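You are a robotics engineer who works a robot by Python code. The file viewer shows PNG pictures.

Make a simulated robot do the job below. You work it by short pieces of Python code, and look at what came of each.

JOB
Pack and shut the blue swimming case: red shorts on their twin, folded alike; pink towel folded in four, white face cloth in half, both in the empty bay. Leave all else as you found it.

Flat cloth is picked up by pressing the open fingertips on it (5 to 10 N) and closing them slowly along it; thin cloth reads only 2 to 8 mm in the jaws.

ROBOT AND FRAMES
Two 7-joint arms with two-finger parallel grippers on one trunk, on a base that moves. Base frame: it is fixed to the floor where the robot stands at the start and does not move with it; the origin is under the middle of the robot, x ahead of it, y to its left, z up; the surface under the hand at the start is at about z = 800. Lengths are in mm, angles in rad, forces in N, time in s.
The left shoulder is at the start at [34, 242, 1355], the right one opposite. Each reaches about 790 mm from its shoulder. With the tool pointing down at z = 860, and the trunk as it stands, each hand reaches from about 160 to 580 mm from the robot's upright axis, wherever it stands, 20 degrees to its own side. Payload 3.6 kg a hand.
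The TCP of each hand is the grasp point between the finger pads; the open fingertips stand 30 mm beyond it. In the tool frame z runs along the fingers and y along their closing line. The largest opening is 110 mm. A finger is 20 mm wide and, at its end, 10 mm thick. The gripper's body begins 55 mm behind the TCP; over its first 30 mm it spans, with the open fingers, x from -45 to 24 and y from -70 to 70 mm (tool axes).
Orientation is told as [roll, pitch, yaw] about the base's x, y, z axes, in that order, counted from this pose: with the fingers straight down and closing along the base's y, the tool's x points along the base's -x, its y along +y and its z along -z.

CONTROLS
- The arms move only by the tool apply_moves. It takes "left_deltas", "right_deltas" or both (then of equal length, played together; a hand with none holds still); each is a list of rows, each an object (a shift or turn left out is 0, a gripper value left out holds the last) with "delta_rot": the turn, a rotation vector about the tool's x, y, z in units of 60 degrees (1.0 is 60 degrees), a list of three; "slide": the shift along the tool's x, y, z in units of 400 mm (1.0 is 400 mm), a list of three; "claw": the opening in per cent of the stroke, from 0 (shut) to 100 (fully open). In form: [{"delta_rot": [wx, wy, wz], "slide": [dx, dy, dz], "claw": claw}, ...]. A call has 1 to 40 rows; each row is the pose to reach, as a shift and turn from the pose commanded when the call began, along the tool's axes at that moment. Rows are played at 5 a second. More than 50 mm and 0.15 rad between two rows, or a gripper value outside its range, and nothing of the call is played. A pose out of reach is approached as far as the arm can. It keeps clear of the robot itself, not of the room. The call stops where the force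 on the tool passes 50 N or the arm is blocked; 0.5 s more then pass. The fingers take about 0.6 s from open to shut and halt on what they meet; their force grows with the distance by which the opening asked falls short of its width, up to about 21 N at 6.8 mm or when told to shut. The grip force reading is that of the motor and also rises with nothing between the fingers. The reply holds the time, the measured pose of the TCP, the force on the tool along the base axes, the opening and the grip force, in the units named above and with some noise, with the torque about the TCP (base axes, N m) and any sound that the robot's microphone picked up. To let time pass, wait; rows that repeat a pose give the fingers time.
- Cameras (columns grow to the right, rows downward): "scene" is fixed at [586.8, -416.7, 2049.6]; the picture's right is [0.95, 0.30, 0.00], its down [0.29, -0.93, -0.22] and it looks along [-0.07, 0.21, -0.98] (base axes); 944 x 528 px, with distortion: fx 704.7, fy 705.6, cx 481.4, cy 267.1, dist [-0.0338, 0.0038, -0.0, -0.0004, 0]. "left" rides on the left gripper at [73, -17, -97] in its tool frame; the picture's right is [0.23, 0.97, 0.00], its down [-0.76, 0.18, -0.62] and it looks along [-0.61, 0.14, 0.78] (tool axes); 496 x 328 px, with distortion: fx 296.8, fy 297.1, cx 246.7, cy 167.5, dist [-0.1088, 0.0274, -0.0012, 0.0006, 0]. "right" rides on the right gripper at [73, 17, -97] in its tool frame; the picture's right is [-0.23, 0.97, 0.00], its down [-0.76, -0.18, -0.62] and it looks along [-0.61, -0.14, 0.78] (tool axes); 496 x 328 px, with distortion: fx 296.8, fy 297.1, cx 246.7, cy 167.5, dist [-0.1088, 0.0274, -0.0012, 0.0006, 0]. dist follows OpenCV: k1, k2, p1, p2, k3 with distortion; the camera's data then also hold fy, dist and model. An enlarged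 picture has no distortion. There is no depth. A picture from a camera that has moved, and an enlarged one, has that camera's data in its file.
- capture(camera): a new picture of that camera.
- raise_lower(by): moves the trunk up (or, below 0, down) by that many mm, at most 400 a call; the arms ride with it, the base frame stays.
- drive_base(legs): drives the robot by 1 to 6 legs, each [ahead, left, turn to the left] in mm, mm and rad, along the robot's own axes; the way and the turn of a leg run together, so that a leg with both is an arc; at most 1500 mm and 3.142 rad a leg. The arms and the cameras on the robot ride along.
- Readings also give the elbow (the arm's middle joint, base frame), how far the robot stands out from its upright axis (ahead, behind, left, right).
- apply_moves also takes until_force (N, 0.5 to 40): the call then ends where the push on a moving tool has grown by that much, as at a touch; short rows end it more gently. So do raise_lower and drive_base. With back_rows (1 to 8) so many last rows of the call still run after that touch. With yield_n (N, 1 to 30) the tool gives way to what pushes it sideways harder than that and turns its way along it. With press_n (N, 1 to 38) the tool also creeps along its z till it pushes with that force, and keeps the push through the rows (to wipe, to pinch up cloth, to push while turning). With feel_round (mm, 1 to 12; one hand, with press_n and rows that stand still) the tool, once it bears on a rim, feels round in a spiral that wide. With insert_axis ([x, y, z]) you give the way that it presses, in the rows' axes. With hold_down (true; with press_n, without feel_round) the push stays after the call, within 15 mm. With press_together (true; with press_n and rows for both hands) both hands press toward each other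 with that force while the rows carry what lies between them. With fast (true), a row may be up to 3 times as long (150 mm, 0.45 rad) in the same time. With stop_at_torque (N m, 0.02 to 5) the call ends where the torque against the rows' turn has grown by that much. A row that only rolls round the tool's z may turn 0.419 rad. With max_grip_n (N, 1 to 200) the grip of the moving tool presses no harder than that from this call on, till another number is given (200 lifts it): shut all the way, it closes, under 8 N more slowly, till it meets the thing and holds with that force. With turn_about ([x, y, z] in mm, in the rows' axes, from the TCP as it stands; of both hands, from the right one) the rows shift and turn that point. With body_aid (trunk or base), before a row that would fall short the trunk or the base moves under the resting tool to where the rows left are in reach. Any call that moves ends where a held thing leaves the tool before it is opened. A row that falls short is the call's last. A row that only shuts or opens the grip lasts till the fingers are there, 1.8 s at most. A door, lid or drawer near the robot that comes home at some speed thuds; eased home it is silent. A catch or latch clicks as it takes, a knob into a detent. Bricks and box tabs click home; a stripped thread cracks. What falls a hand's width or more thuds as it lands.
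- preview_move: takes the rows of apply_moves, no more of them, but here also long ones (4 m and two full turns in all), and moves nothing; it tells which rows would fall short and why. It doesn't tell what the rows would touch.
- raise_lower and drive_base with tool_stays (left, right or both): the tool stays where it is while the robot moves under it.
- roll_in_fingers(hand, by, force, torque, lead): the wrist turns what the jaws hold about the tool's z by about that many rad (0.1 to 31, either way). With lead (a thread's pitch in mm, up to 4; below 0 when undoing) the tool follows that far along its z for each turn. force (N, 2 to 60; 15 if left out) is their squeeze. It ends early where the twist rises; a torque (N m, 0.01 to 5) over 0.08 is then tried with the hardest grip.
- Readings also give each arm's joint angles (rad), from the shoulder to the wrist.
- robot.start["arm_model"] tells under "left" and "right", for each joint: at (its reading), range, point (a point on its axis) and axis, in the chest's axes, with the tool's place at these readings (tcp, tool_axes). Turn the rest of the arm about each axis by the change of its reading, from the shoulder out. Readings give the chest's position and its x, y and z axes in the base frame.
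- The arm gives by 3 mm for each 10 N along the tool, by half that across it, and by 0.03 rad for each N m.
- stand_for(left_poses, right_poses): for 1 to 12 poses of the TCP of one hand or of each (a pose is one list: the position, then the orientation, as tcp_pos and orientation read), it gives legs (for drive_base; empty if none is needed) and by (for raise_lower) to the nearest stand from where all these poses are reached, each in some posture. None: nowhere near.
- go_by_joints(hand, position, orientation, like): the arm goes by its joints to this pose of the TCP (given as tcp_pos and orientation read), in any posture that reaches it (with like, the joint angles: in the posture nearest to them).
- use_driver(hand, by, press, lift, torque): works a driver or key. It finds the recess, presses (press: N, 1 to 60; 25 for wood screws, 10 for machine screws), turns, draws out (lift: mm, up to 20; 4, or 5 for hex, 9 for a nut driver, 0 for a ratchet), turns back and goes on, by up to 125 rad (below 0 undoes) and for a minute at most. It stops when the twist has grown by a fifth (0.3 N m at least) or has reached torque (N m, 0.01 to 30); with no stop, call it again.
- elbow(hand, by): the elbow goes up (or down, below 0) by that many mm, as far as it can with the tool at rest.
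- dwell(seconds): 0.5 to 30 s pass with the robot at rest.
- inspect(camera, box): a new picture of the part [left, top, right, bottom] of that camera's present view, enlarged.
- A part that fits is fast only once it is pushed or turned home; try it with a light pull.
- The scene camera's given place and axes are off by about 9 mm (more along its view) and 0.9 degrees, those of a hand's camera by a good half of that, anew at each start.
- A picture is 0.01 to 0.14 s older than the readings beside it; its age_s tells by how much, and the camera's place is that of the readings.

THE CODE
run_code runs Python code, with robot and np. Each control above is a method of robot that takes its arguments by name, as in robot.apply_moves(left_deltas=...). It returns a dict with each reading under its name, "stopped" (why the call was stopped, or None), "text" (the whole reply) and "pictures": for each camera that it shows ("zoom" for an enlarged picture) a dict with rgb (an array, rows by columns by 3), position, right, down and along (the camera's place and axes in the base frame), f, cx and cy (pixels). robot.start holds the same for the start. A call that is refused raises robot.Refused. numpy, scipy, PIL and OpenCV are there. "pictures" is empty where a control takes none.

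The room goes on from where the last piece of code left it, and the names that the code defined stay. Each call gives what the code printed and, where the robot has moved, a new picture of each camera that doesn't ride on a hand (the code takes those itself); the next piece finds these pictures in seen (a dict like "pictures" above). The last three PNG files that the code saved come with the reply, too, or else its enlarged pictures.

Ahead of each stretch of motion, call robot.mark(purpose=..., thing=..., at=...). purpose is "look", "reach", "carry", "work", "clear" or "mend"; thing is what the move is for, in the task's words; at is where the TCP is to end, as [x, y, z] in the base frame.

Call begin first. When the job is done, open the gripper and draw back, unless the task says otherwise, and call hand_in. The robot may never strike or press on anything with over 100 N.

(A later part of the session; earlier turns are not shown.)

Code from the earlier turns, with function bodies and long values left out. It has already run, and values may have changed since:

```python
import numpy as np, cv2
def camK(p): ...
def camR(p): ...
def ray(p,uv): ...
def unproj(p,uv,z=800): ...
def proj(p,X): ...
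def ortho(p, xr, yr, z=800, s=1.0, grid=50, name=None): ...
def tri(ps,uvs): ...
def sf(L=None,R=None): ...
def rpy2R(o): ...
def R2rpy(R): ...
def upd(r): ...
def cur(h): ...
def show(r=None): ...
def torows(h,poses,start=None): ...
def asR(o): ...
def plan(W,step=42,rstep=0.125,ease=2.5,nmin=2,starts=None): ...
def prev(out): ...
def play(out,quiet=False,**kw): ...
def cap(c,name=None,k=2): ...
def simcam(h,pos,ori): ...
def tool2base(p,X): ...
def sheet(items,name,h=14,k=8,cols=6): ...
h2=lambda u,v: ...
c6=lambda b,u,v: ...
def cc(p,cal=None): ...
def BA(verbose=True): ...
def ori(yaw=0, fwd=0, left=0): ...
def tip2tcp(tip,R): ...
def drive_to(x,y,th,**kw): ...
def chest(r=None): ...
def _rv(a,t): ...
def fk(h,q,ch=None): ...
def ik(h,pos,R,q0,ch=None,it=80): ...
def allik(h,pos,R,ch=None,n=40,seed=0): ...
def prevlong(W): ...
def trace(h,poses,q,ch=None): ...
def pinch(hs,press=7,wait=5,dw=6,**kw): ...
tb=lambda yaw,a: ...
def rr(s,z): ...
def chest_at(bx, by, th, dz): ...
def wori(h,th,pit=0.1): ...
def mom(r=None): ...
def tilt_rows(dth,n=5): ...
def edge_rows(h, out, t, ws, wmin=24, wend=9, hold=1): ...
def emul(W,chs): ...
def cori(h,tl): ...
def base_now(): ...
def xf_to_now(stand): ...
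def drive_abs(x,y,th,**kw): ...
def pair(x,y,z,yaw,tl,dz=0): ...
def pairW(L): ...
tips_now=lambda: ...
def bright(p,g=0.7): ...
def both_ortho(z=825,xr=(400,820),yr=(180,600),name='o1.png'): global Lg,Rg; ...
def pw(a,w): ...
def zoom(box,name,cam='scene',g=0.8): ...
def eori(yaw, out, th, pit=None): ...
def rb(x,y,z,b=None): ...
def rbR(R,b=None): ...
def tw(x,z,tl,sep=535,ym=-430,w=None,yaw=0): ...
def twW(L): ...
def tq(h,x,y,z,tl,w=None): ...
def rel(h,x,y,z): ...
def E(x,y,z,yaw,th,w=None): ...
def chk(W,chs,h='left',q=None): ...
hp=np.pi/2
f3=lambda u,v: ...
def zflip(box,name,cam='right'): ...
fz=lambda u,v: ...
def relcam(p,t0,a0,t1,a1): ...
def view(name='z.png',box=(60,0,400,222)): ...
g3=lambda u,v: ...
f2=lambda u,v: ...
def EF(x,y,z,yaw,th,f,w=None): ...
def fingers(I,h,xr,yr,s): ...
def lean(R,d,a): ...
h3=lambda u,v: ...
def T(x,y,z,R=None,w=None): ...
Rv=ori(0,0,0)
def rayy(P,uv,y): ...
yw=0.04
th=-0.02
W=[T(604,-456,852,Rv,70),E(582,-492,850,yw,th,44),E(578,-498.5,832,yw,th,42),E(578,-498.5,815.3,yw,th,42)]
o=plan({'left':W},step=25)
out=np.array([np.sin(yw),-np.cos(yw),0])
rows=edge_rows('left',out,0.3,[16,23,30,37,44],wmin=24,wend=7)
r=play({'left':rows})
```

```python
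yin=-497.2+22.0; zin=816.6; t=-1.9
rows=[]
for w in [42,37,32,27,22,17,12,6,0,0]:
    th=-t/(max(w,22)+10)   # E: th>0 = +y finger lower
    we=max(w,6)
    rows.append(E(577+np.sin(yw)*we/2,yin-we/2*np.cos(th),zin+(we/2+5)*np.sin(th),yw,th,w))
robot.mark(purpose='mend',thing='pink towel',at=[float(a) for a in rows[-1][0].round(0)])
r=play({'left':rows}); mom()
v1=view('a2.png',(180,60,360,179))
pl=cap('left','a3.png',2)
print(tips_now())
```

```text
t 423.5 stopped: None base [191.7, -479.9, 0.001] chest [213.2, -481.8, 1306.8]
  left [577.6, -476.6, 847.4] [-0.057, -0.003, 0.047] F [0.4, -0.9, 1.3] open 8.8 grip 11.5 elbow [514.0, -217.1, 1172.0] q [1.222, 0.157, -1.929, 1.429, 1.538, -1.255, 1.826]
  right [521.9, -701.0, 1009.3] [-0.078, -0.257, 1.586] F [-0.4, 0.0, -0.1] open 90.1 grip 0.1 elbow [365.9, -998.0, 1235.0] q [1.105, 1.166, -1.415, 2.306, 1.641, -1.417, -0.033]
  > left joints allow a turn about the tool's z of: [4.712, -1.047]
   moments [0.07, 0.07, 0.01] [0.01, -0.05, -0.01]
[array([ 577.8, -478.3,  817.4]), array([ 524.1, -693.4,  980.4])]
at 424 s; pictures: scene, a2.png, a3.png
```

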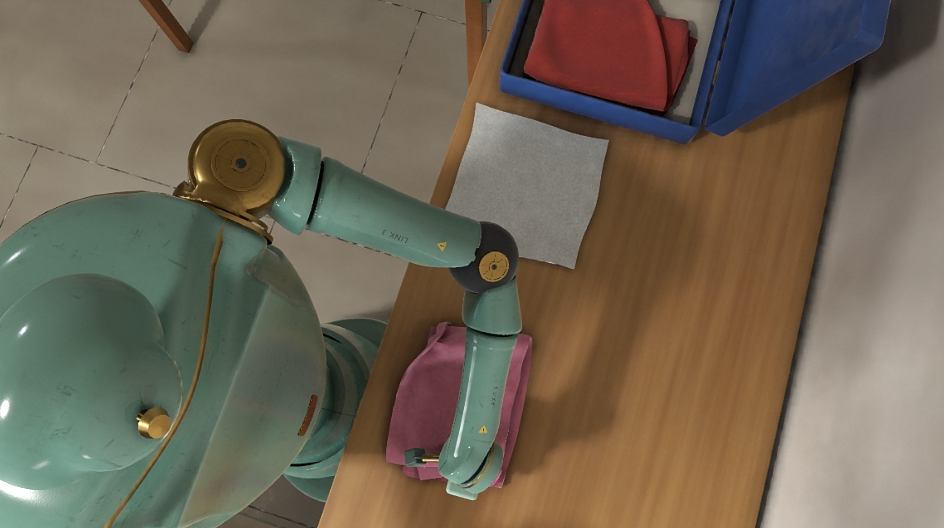

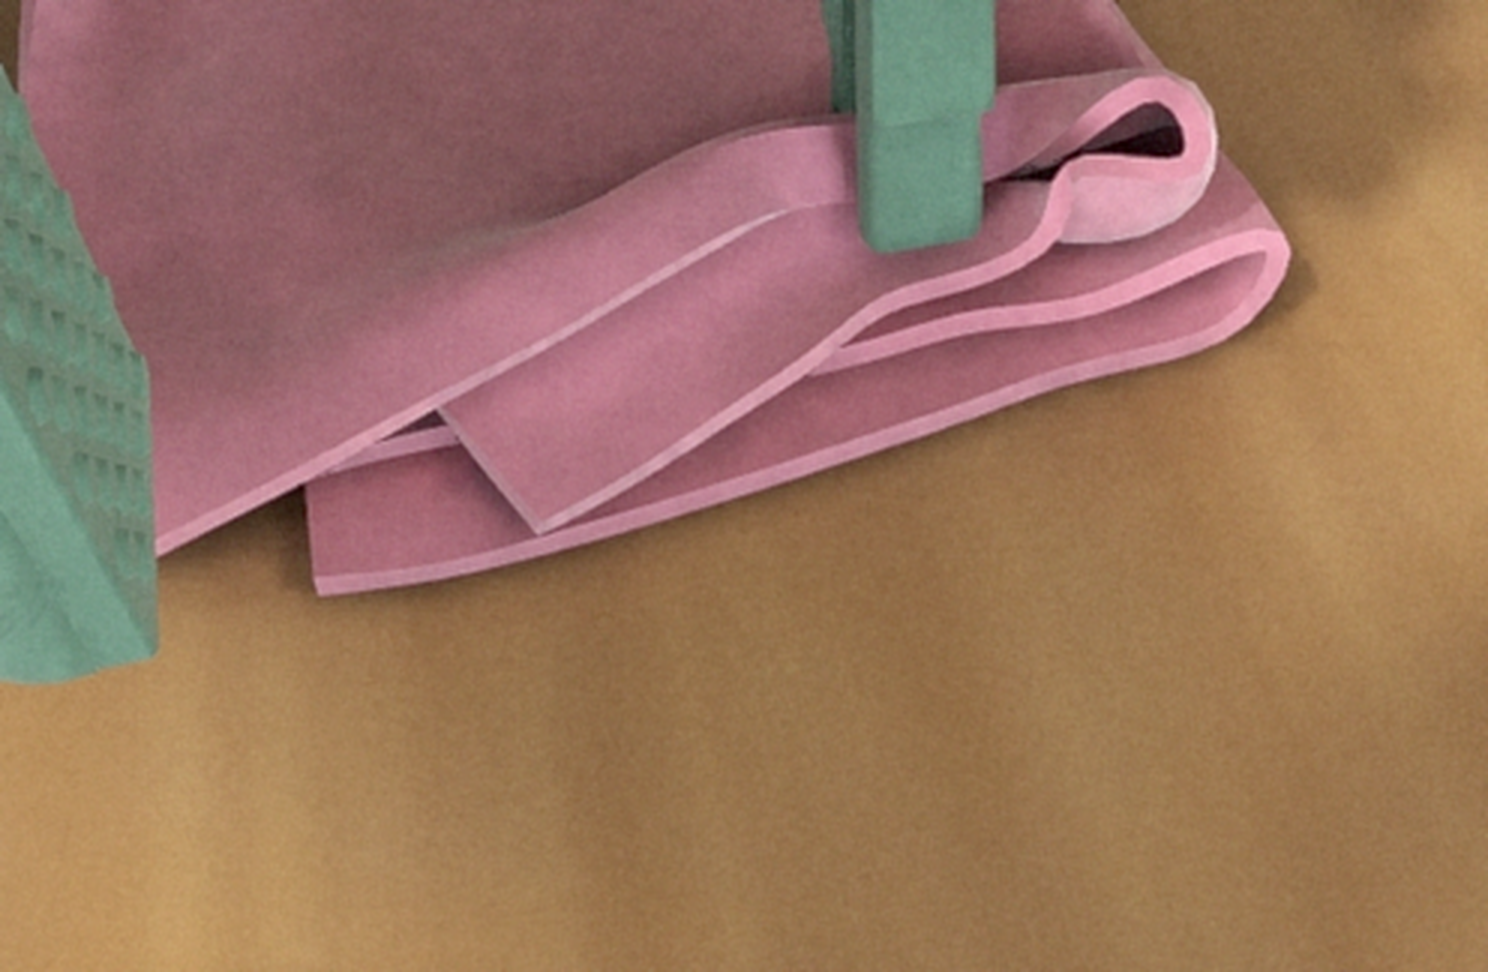

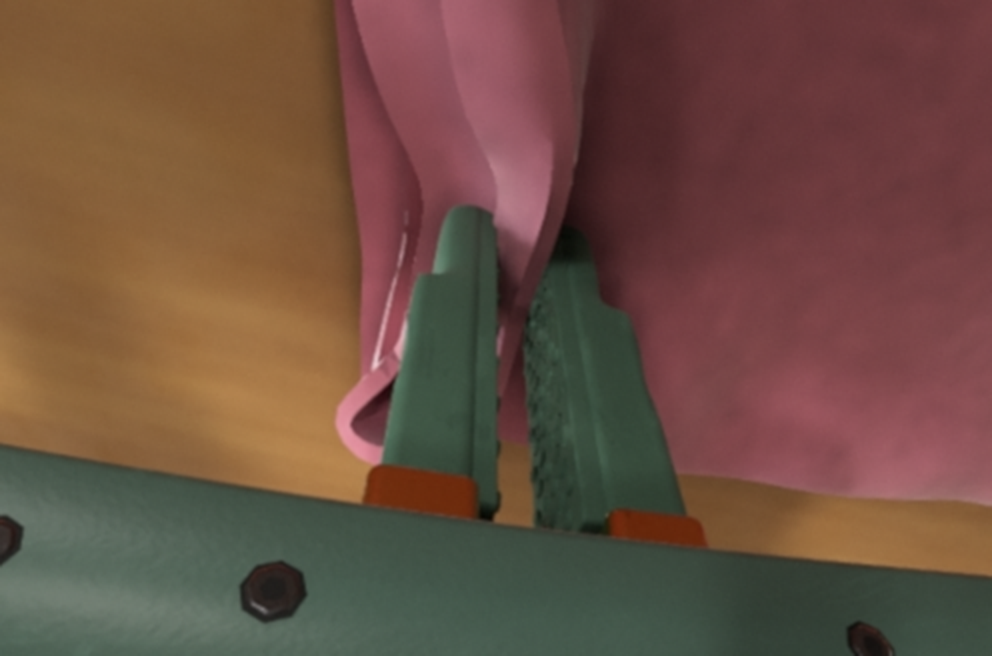

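```python
W=[E(580,-484,845,yw,0.0)]
robot.mark(purpose='mend',thing='pink towel',at=[float(a) for a in W[-1][0].round(0)])
r=play(plan({'left':W},step=12)); mom()
v1=view('a2.png',(180,60,360,179))
pl=cap('left','a3.png',2)
print(tips_now())
```

```text
t 424.7 stopped: None base [191.7, -479.9, 0.001] chest [213.3, -481.8, 1306.7]
  left [579.8, -484.4, 874.3] [-0.004, 0.003, 0.037] F [0.3, 0.0, 0.0] open 8.6 grip 11.1 elbow [523.0, -229.0, 1190.1] q [1.285, 0.119, -1.927, 1.447, 1.637, -1.36, 1.874]
  right [522.0, -701.0, 1009.3] [-0.078, -0.257, 1.586] F [-0.4, -0.1, 0.0] open 90.1 grip 0.1 elbow [365.9, -998.0, 1235.0] q [1.105, 1.166, -1.415, 2.306, 1.641, -1.419, -0.033]
  > left joints allow a turn about the tool's z of: [4.887, -1.047]
   moments [0.05, 0.07, 0.01] [0.01, -0.05, 0.0]
[array([ 579.7, -484.5,  844.3]), array([ 524.2, -693.4,  980.4])]
at 425 s; pictures: scene, a2.png, a3.png
```

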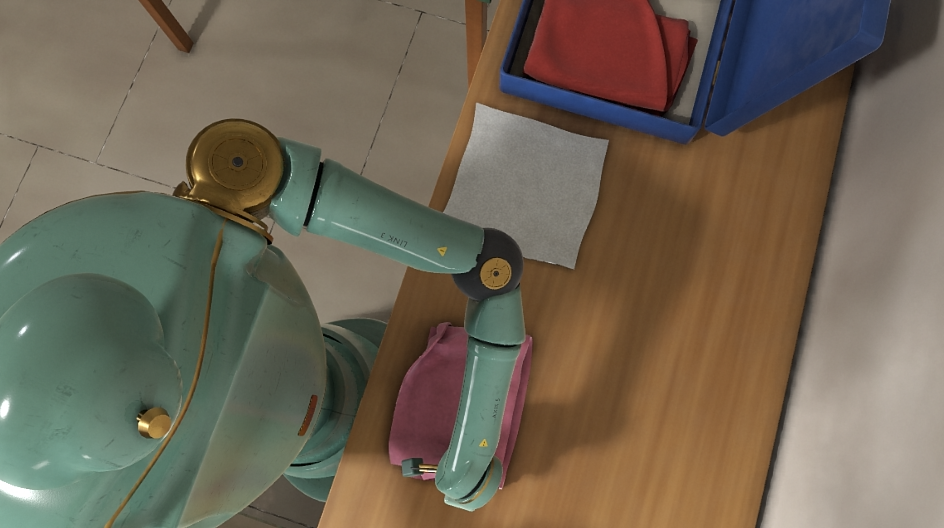

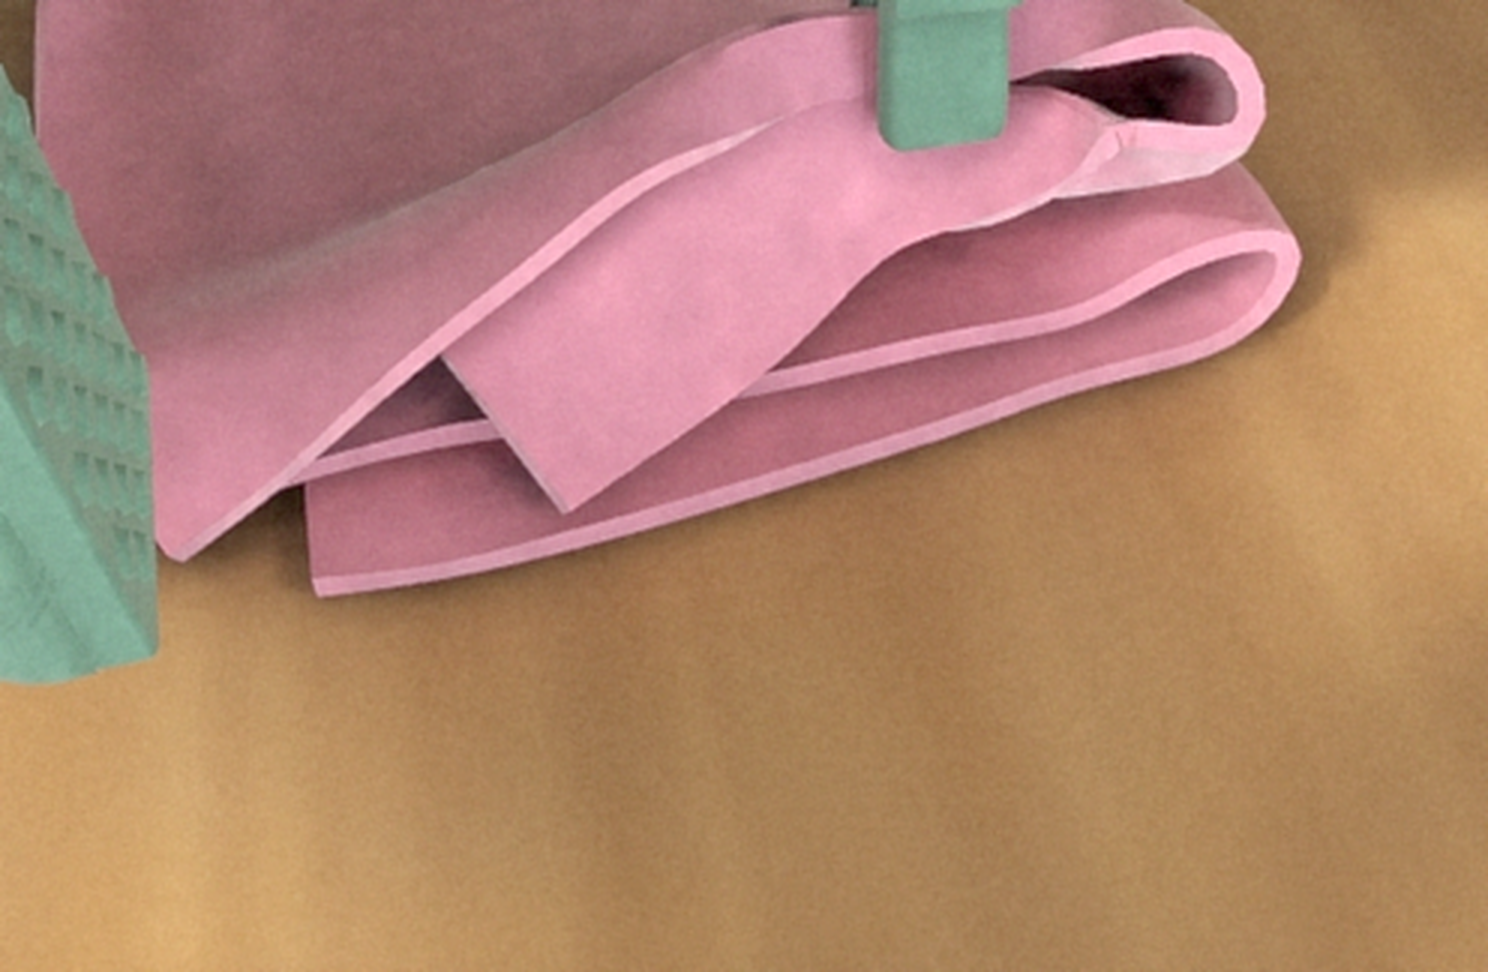

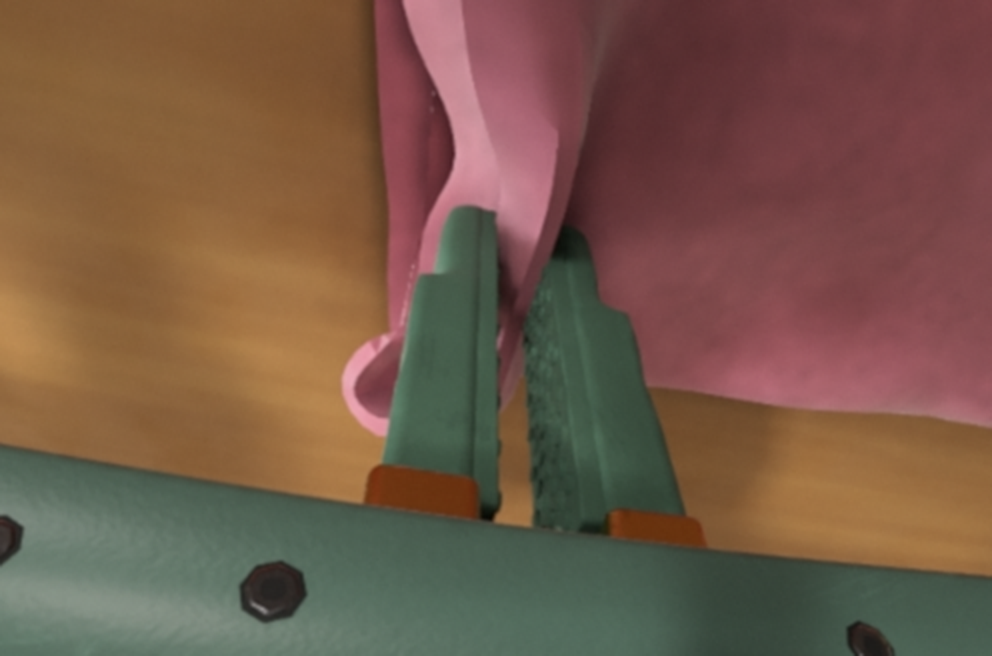

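```python
W=[E(571,-479,830,yw,0.0),E(568,-477,816.5,yw,-0.02)]
robot.mark(purpose='mend',thing='pink towel',at=[568,-477,846])
o=plan({'left':W},step=12)
yin=-477+4.0; rows=[]
for w in [15,22,29,36,43,50]:
    th=-0.8/(max(w,22)+10)
    rows.append(E(568+np.sin(yw)*w/2,yin-w/2*np.cos(th),815.5+(w/2+5)*np.sin(th),yw,th,w))
r=play({'left':o['left']+rows})
W=[E(570,-502,838,yw,0,50),E(590,-495,880,-0.6,0,55),E(612,-488,880,-hp,0,60)]
o=plan({'left':W},step=30,rstep=0.14); r=prev(o)
if 'every row' in r['text']: r=play(o)
v1=view('a2.png',(180,40,380,172))
z1=zoom([370,290,590,510],'a0.png','scene')
I=ortho(cc(z1),(400,700),(-570,-220),820,3,50,'a1.png')
pl=cap('left','a3.png',2)
print(tips_now())
```

```text
t 427.2 stopped: None base [191.7, -479.9, 0.001] chest [213.3, -481.5, 1305.9]
  left [569.1, -497.5, 845.6] [0.021, -0.002, 0.035] F [0.3, 0.4, 1.5] open 50.0 grip 0.2 elbow [516.0, -252.1, 1173.1] q [1.234, 0.044, -1.967, 1.356, 1.6, -1.332, 1.881]
  right [521.9, -701.0, 1009.4] [-0.078, -0.257, 1.586] F [-0.3, -0.2, 0.0] open 90.1 grip 0.0 elbow [366.0, -997.9, 1234.0] q [1.107, 1.168, -1.415, 2.307, 1.644, -1.421, -0.033]
  > left joints allow a turn about the tool's z of: [4.887, -1.047]
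14 rows; every row is in reach
t 430.5 stopped: None base [191.7, -479.9, 0.001] chest [213.1, -481.8, 1307.1]
  left [612.5, -488.1, 909.6] [-0.004, -0.005, -1.569] F [0.5, -0.2, 0.3] open 58.8 grip 0.1 elbow [526.1, -229.1, 1200.0] q [1.307, 0.12, -1.815, 1.388, 1.721, -1.473, 0.204]
  right [522.0, -701.0, 1009.2] [-0.078, -0.257, 1.586] F [-0.1, 0.0, 0.1] open 90.1 grip 0.1 elbow [364.9, -997.9, 1235.0] q [1.103, 1.166, -1.417, 2.306, 1.639, -1.417, -0.035]
  > left joints allow a turn about the tool's z of: [3.142, -2.793]
[array([ 612.4, -488.3,  879.6]), array([ 524.2, -693.4,  980.3])]
at 430 s; pictures: scene, a0.png, a1.png, a3.png
```

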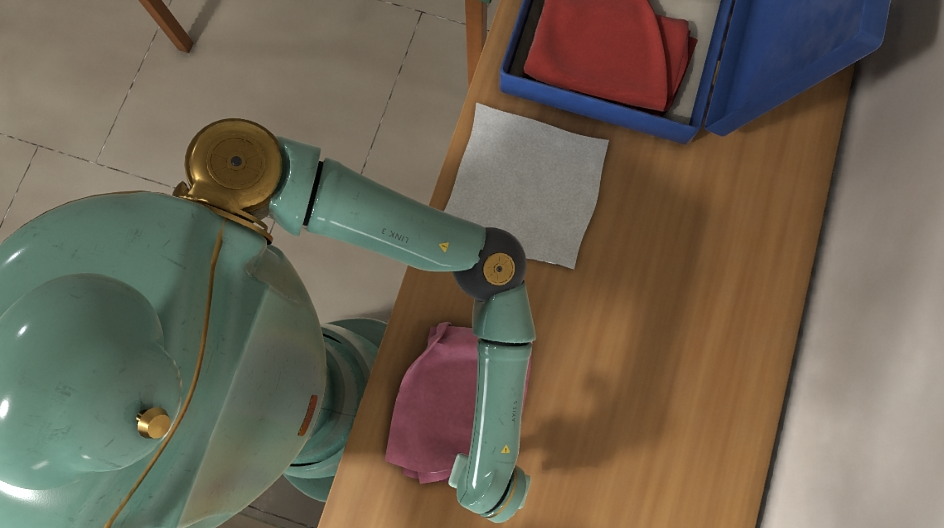

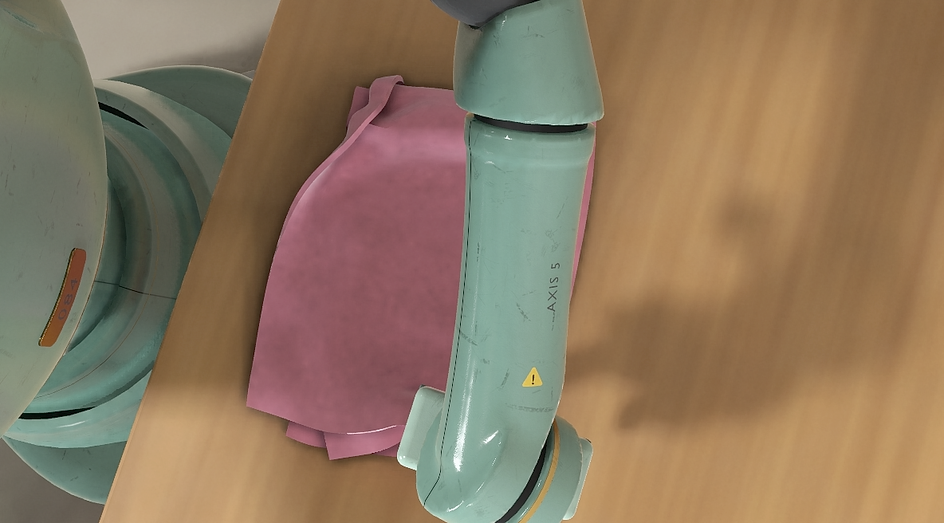

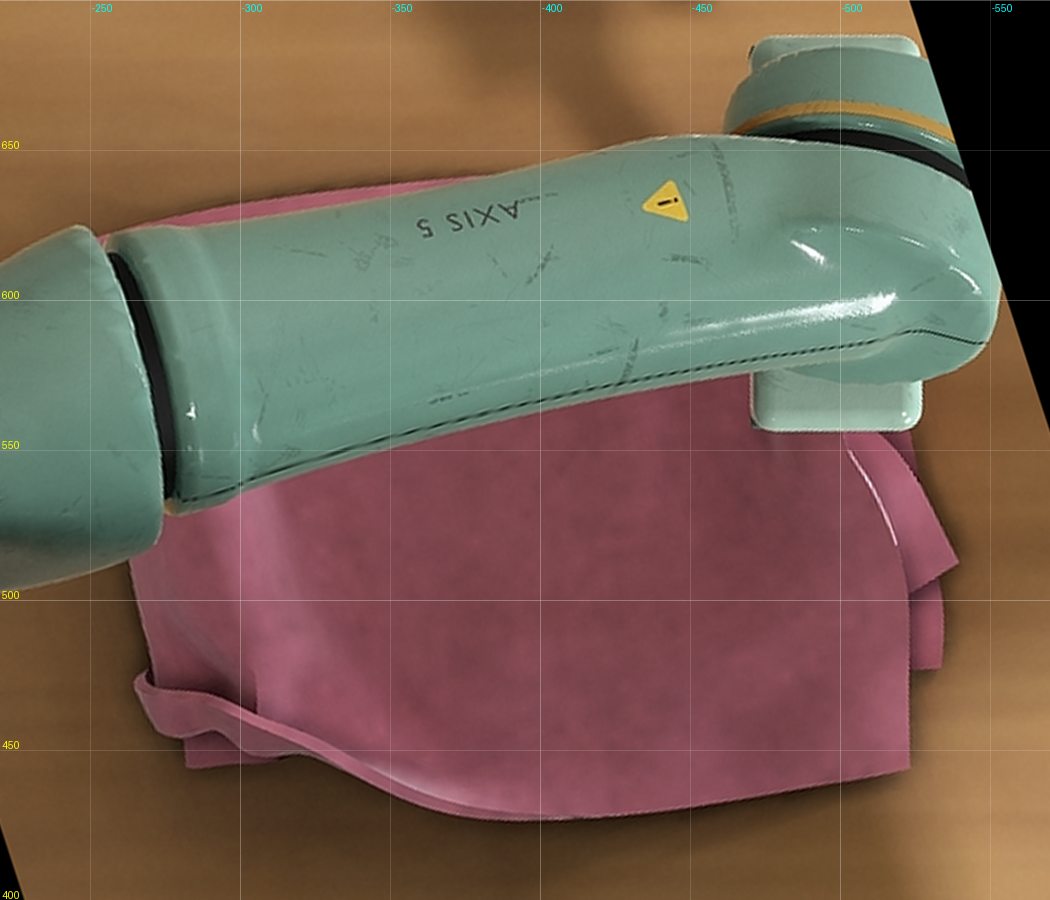

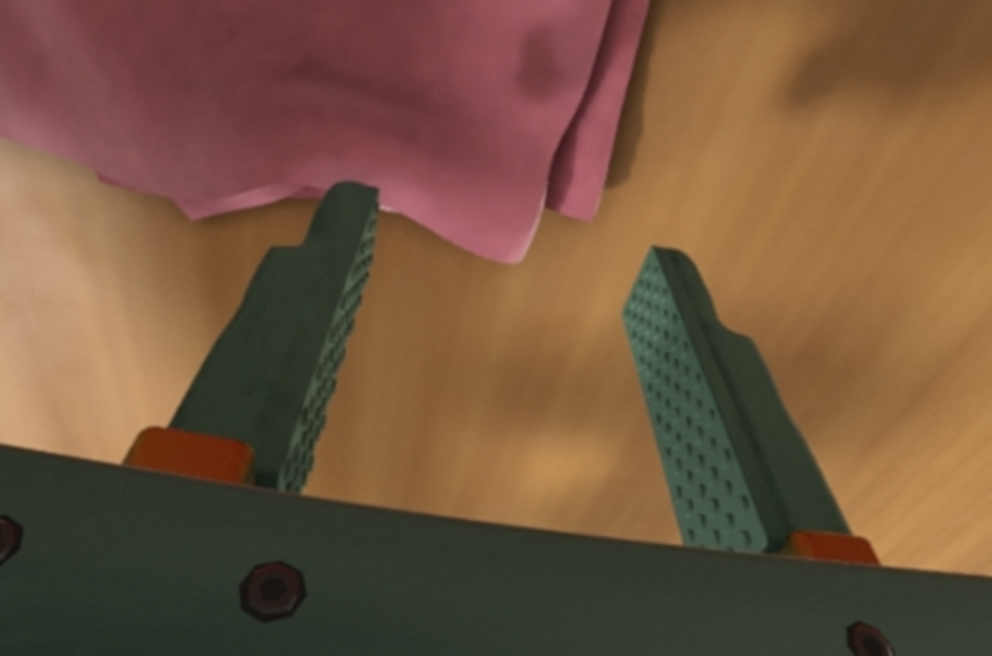

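View a2.png

```text
The path a2.png is not an absolute path, it should start with `/`. Maybe you meant /a2.png?
```

```python
v1=view('a2.png',(180,50,380,182))
```

```text
at 430 s; pictures: a2.png
```

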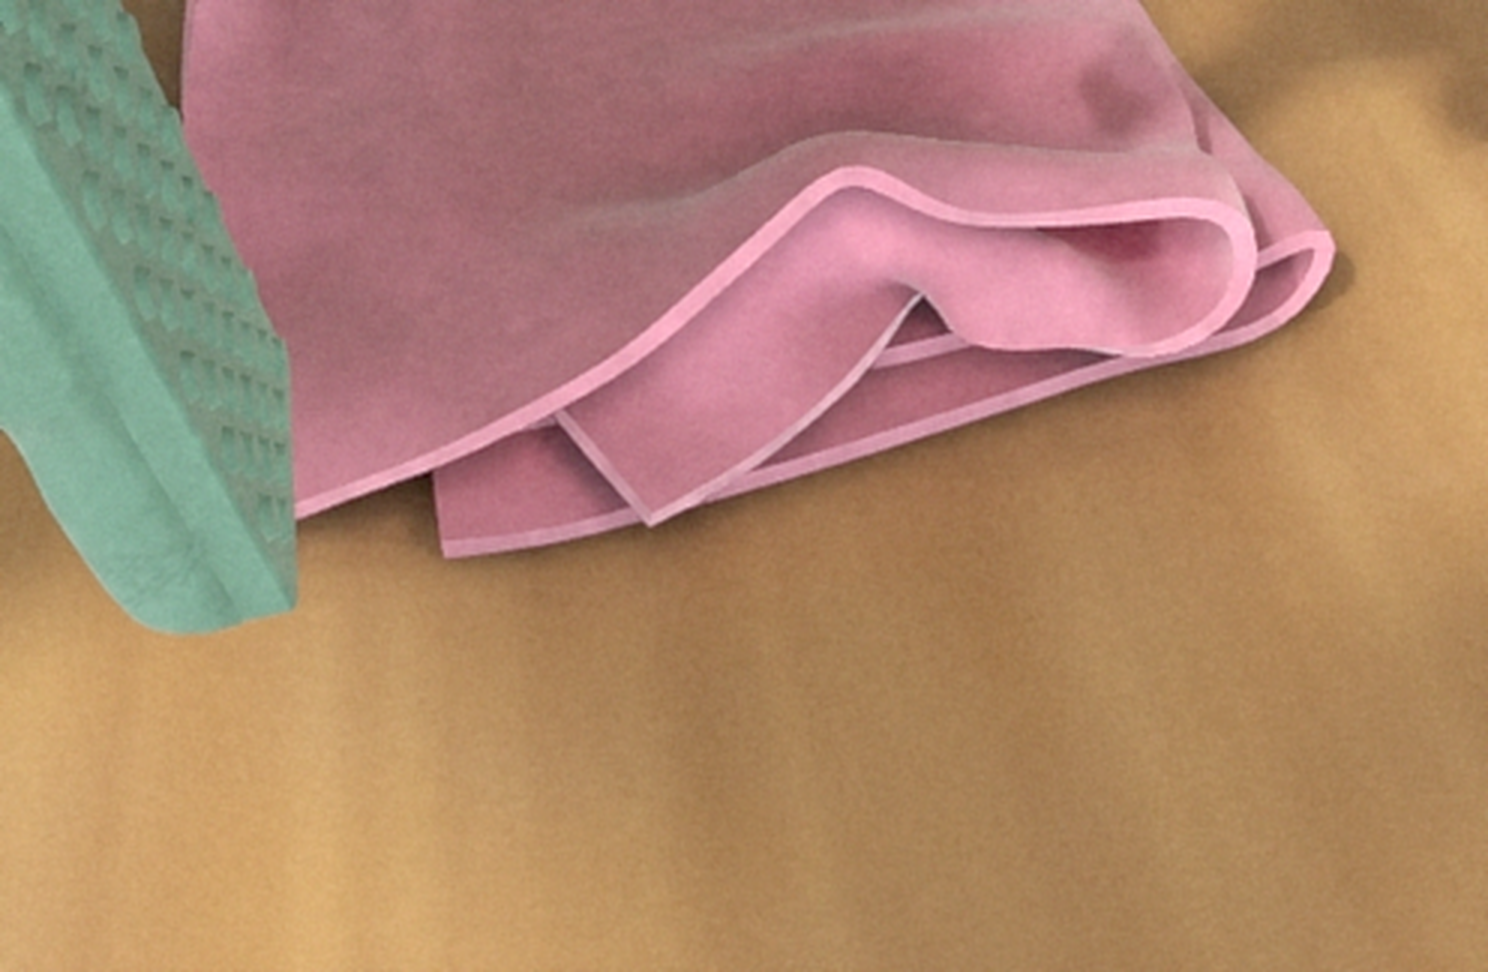

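```python
P=cc(v1); L=cc(pl)
for n,a,b in [('loop top far',(1225,212),(517,262)),('bottom loop',(1330,237),(597,218)),('L3 corner',(650,522),(192,219)),('valley',(975,215),(398,210))]:
    try: print(n,tri([P,L],[g3(*a),h2(*b)]))
    except Exception as e:
        print(n,tri(P,g3(*a),L,h2(*b)))
I=ortho(L,(480,700),(-560,-380),832,4,20,'a1.png')
```

```text
loop top far (array([ 619., -515.,  836.]), [np.float64(3.160205573634061), np.float64(3.1602055736342414)])
bottom loop (array([ 644.8, -504.2,  816.6]), [np.float64(2.123279679787025), np.float64(2.123279679787223)])
L3 corner (array([ 506.8, -542.4,  805.6]), [np.float64(1.7703523621862969), np.float64(1.7703523621862542)])
valley (array([ 577.3, -506.1,  834.3]), [np.float64(6.692492879220479), np.float64(6.692492879220189)])
at 430 s; pictures: a1.png
```

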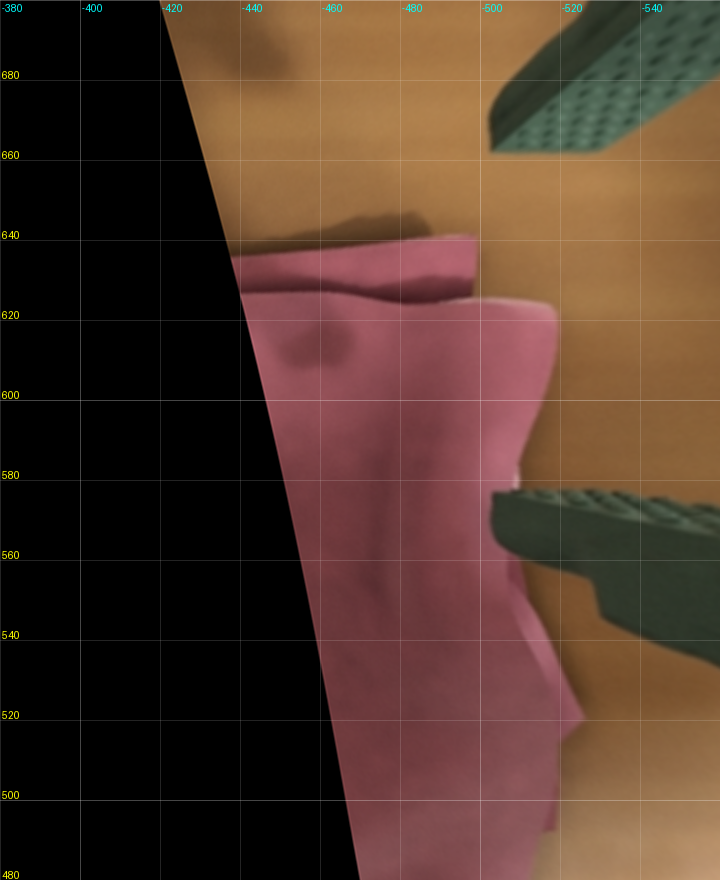

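```python
Rx=ori(-hp,0,0)
W=[T(609,-496,850,Rx,52),T(608,-497,823.5,Rx,52)]
o=plan({'left':W},step=20); r=prev(o)
robot.mark(purpose='mend',thing='pink towel',at=[600,-497,854])
rows=[T(582+max(w,6)/2+(52-w)*0.22,-497,823.5,Rx,w) for w in [45,38,31,24,17,10,3,0,0]]
if 'every row' in r['text']:
    r=play({'left':o['left']+rows}); mom()
v1=view('a2.png',(180,50,380,182))
pl=cap('left','a3.png',2)
print(tips_now())
```

```text
5 rows; every row is in reach
t 433.6 stopped: None base [191.7, -479.9, 0.001] chest [213.0, -481.7, 1307.1]
  left [595.7, -496.8, 853.4] [0.002, 0.002, -1.571] F [0.7, 0.1, 1.1] open 4.8 grip 13.9 elbow [511.0, -248.0, 1165.0] q [1.189, 0.061, -1.848, 1.278, 1.595, -1.391, 0.176]
  right [521.9, -700.9, 1009.4] [-0.078, -0.257, 1.586] F [-0.2, 0.1, 0.1] open 90.1 grip 0.0 elbow [364.9, -997.9, 1235.0] q [1.105, 1.166, -1.417, 2.306, 1.641, -1.417, -0.035]
  > left joints allow a turn about the tool's z of: [3.142, -2.793]
   moments [0.08, 0.09, 0.03] [-0.01, -0.02, 0.0]
[array([ 595.8, -496.7,  823.4]), array([ 524.1, -693.3,  980.5])]
at 434 s; pictures: scene, a2.png, a3.png
```

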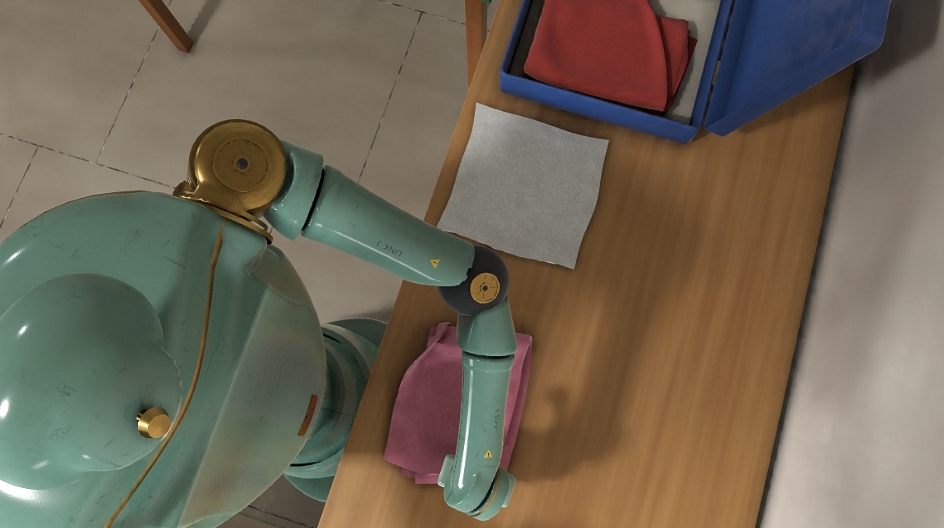

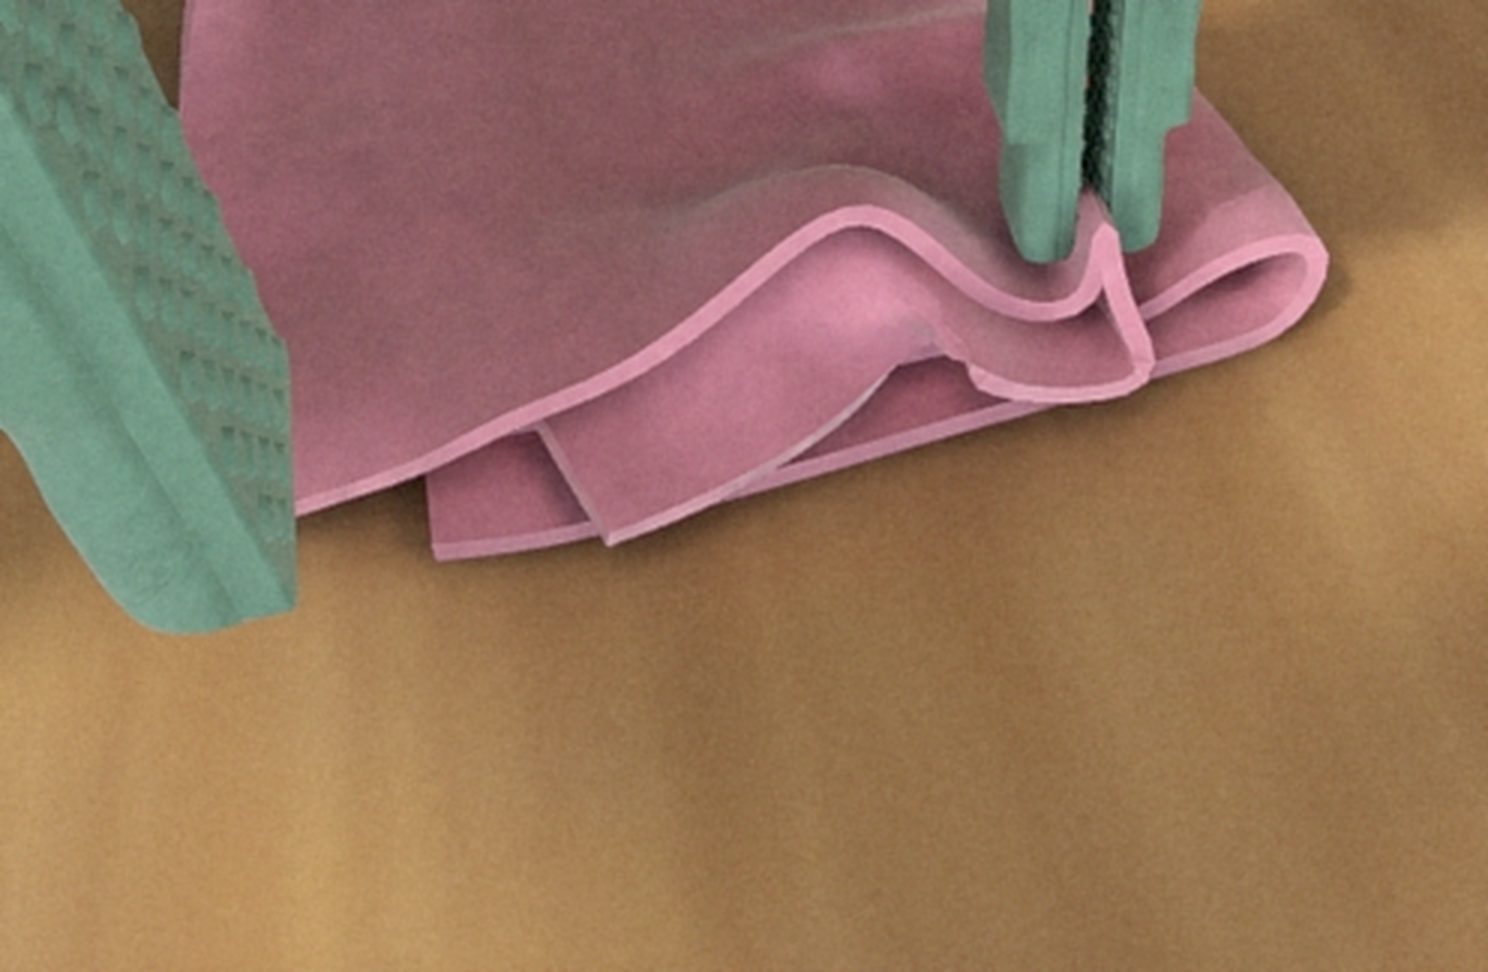

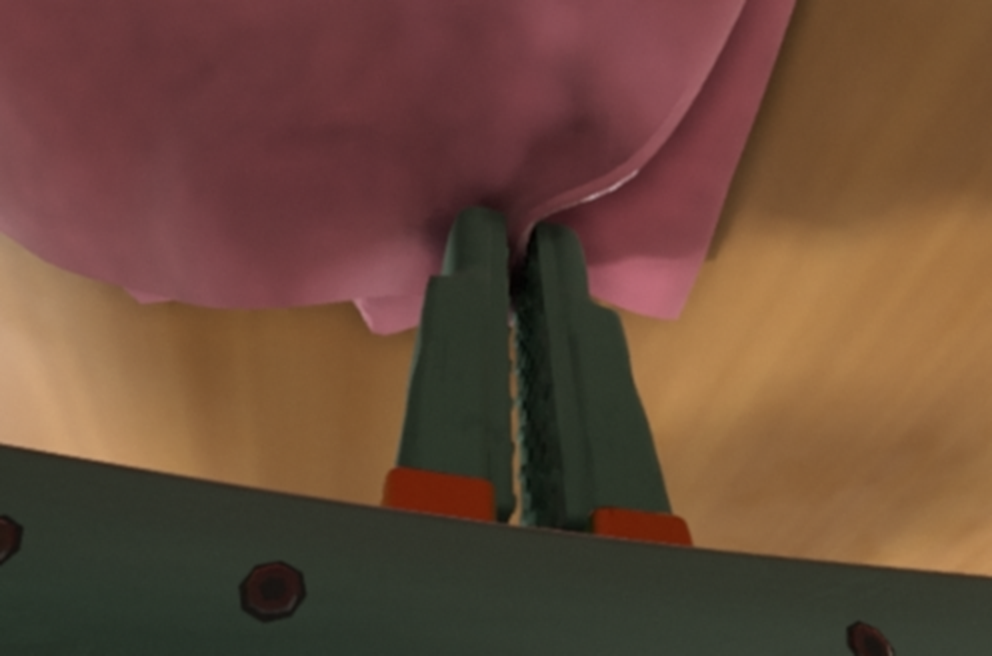

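```python
W=[T(612,-498,834,Rx),T(650,-494,838,ori(-hp,0.08,0))]
o=plan({'left':W},step=14); r=prev(o)
robot.mark(purpose='mend',thing='pink towel',at=[float(a) for a in W[-1][0].round(0)])
if 'every row' in r['text']:
    r=play(o); mom()
v1=view('a2.png',(170,40,390,185))
z1=zoom([370,290,590,510],'a0.png','scene')
I=ortho(cc(z1),(400,700),(-570,-220),812,3,50,'a1.png')
v1=view('a2.png',(170,40,390,185))
print(tips_now())
```

```text
6 rows; every row is in reach
t 435.1 stopped: None base [191.7, -479.9, 0.001] chest [213.1, -481.7, 1307.1]
  left [647.6, -493.9, 867.9] [0.082, -0.002, -1.569] F [0.0, 0.1, 0.3] open 4.8 grip 13.6 elbow [515.0, -255.0, 1173.0] q [1.215, 0.038, -1.806, 1.154, 1.573, -1.37, 0.072]
  right [522.0, -700.9, 1009.4] [-0.078, -0.257, 1.586] F [-0.1, 0.1, -0.1] open 90.1 grip 0.1 elbow [364.9, -997.9, 1235.0] q [1.105, 1.166, -1.417, 2.306, 1.641, -1.417, -0.035]
  > left joints allow a turn about the tool's z of: [2.967, -2.793]
   moments [0.02, 0.11, 0.02] [0.0, -0.01, 0.0]
[array([ 650.1, -494. ,  838. ]), array([ 524.2, -693.3,  980.5])]
at 435 s; pictures: scene, a0.png, a1.png, a2.png
```

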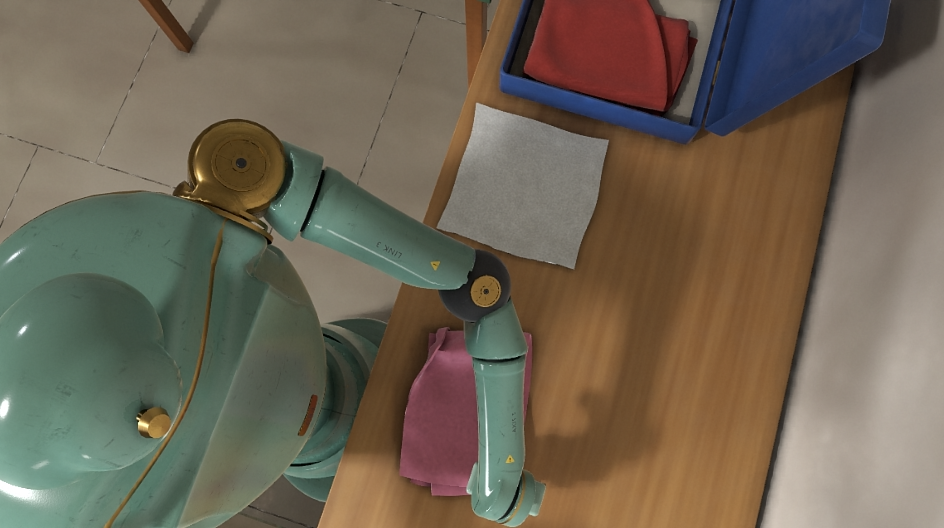

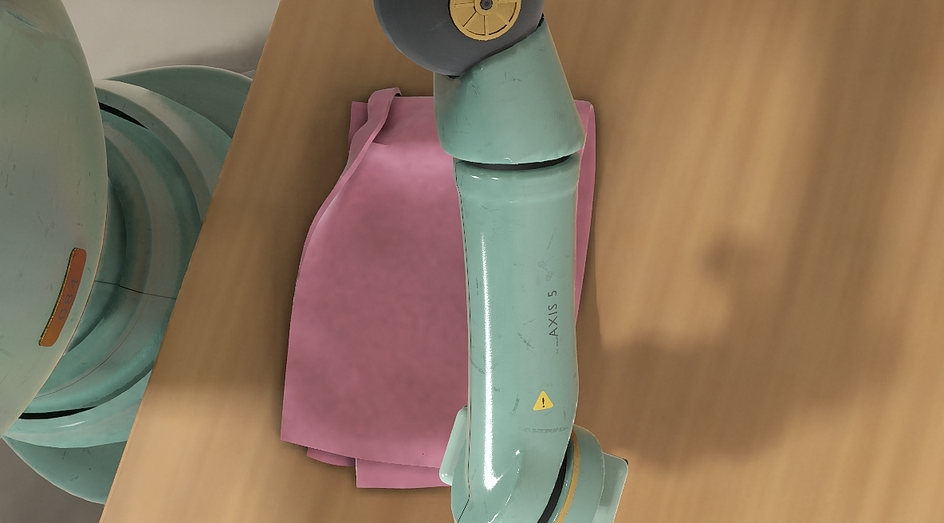

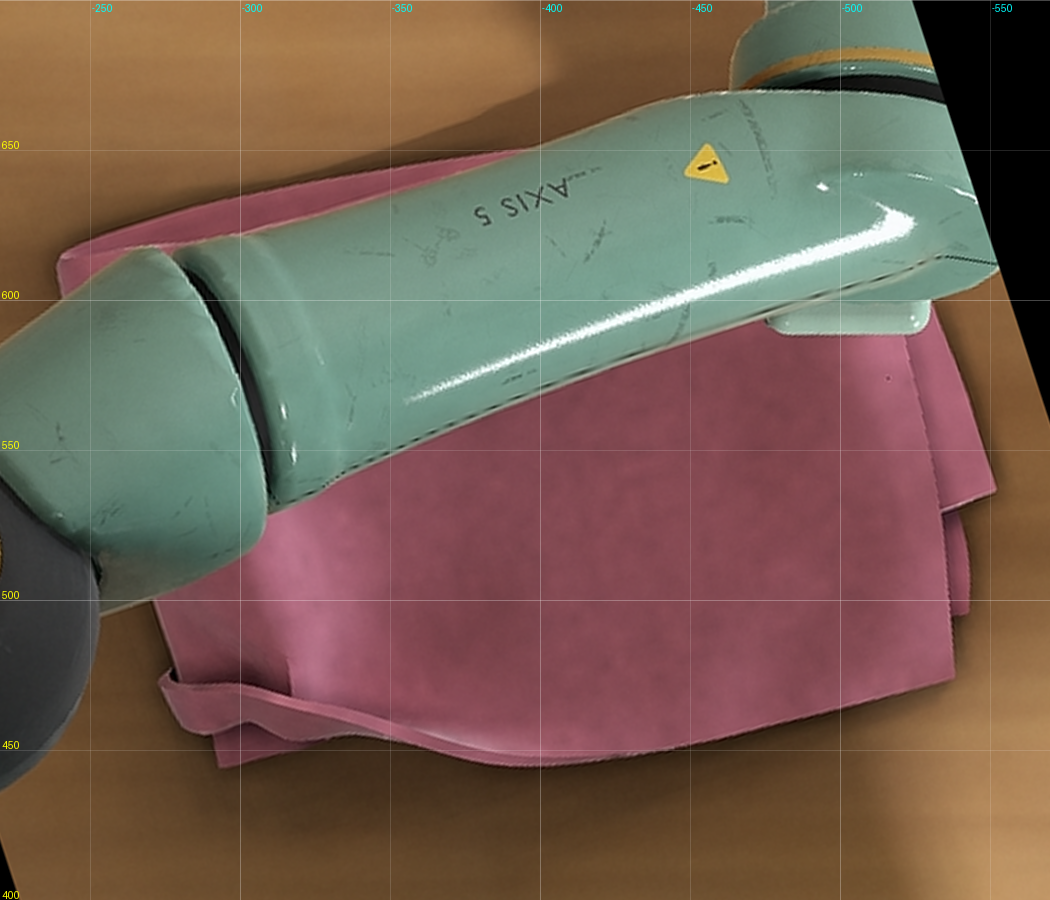

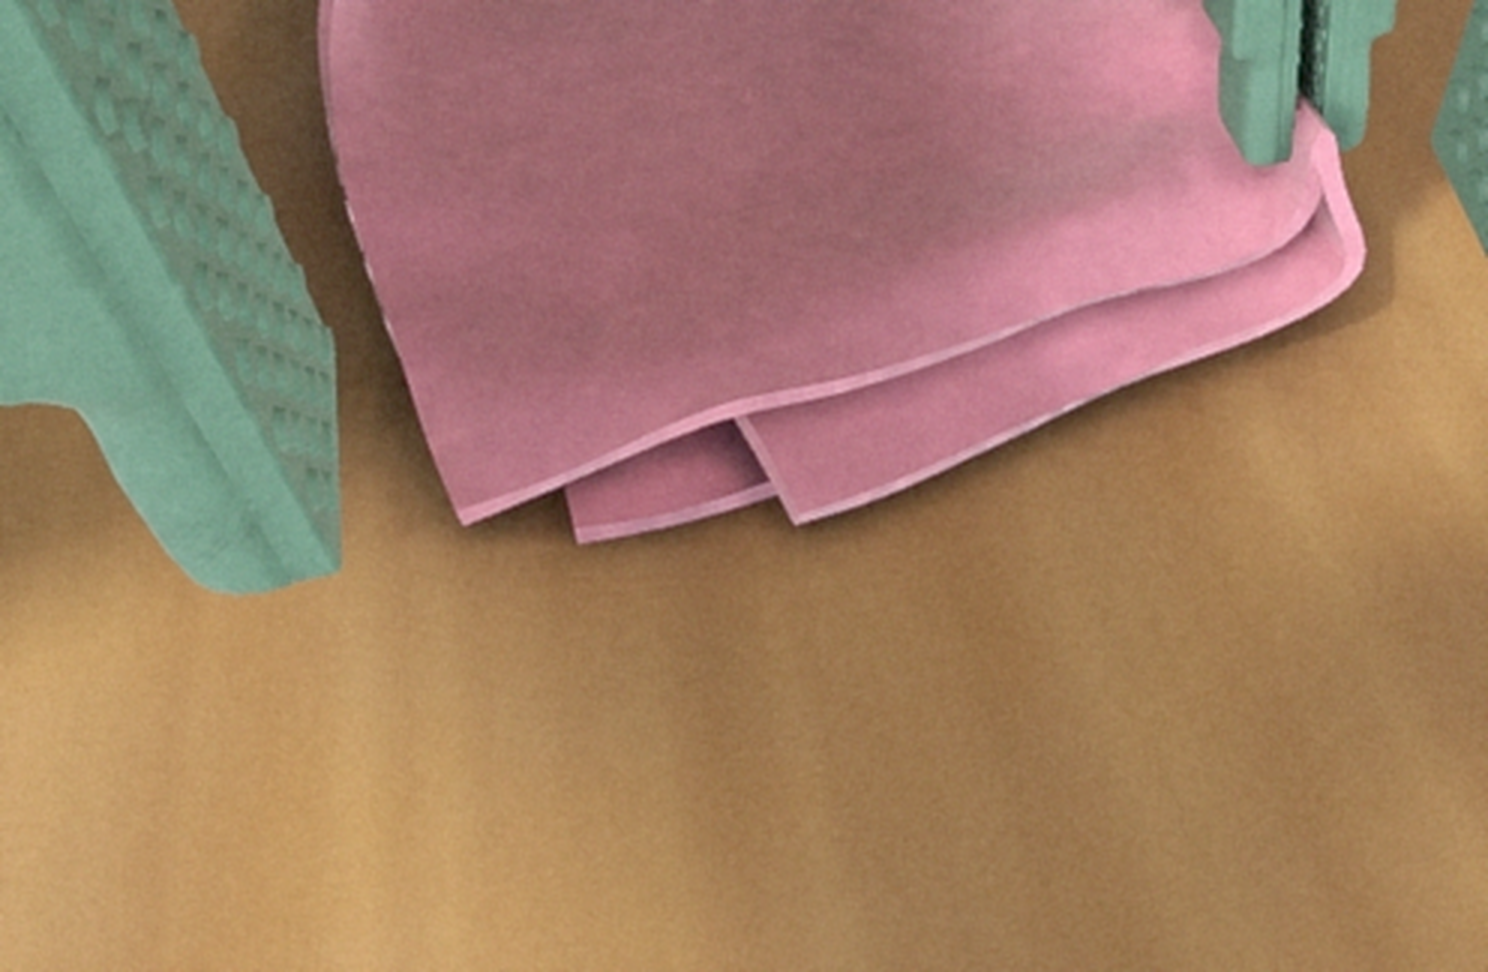

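```python
n_=np.array([-0.31,0.95,0]); n_/=np.linalg.norm(n_); a_=0.5
Rr=lean(ori(hp+0.31),n_,a_); print(Rr[:,2])
def C(x,y,z,w=None): return (tip2tcp(np.array([x,y,z])+10*np.cos(a_)*n_+[0,0,10*np.sin(a_)],Rr),Rr,w)
W=[C(545,-600,880,20),C(551,-546,822,0)]
o=plan({'right':W},step=35); r=prev(o)
robot.mark(purpose='mend',thing='pink towel',at=[float(a) for a in W[-1][0].round(0)])
if 'every row' in r['text']:
    r=play(o); mom()
pr=cap('right','a3.png',2)
z1=zoom([370,290,590,510],'a0.png','scene')
I=ortho(cc(pr),(460,640),(-600,-460),805,5,20,'a1.png')
print(tips_now())
```

```text
[-0.1  0.5 -0.9]
8 rows; every row is in reach
t 437.3 stopped: None base [191.7, -479.9, 0.001] chest [213.1, -481.7, 1307.1]
  left [647.3, -494.1, 867.9] [0.082, -0.002, -1.569] F [0.0, -0.2, 0.3] open 4.8 grip 13.3 elbow [515.0, -255.0, 1173.0] q [1.215, 0.038, -1.806, 1.155, 1.571, -1.37, 0.073]
  right [553.0, -551.9, 852.3] [0.005, -0.496, 1.88] F [-0.4, 0.0, -0.1] open 0.0 grip 16.4 elbow [434.9, -869.0, 1115.0] q [0.86, 0.578, -1.454, 1.609, 1.639, -1.147, -0.658]
  > right joints allow a turn about the tool's z of: [3.665, -2.269]
   moments [0.06, 0.11, 0.02] [0.0, -0.04, -0.02]
[array([ 649.8, -494.2,  838. ]), array([ 548.5, -538.3,  825.9])]
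at 437 s; pictures: scene, a3.png, a0.png, a1.png
```

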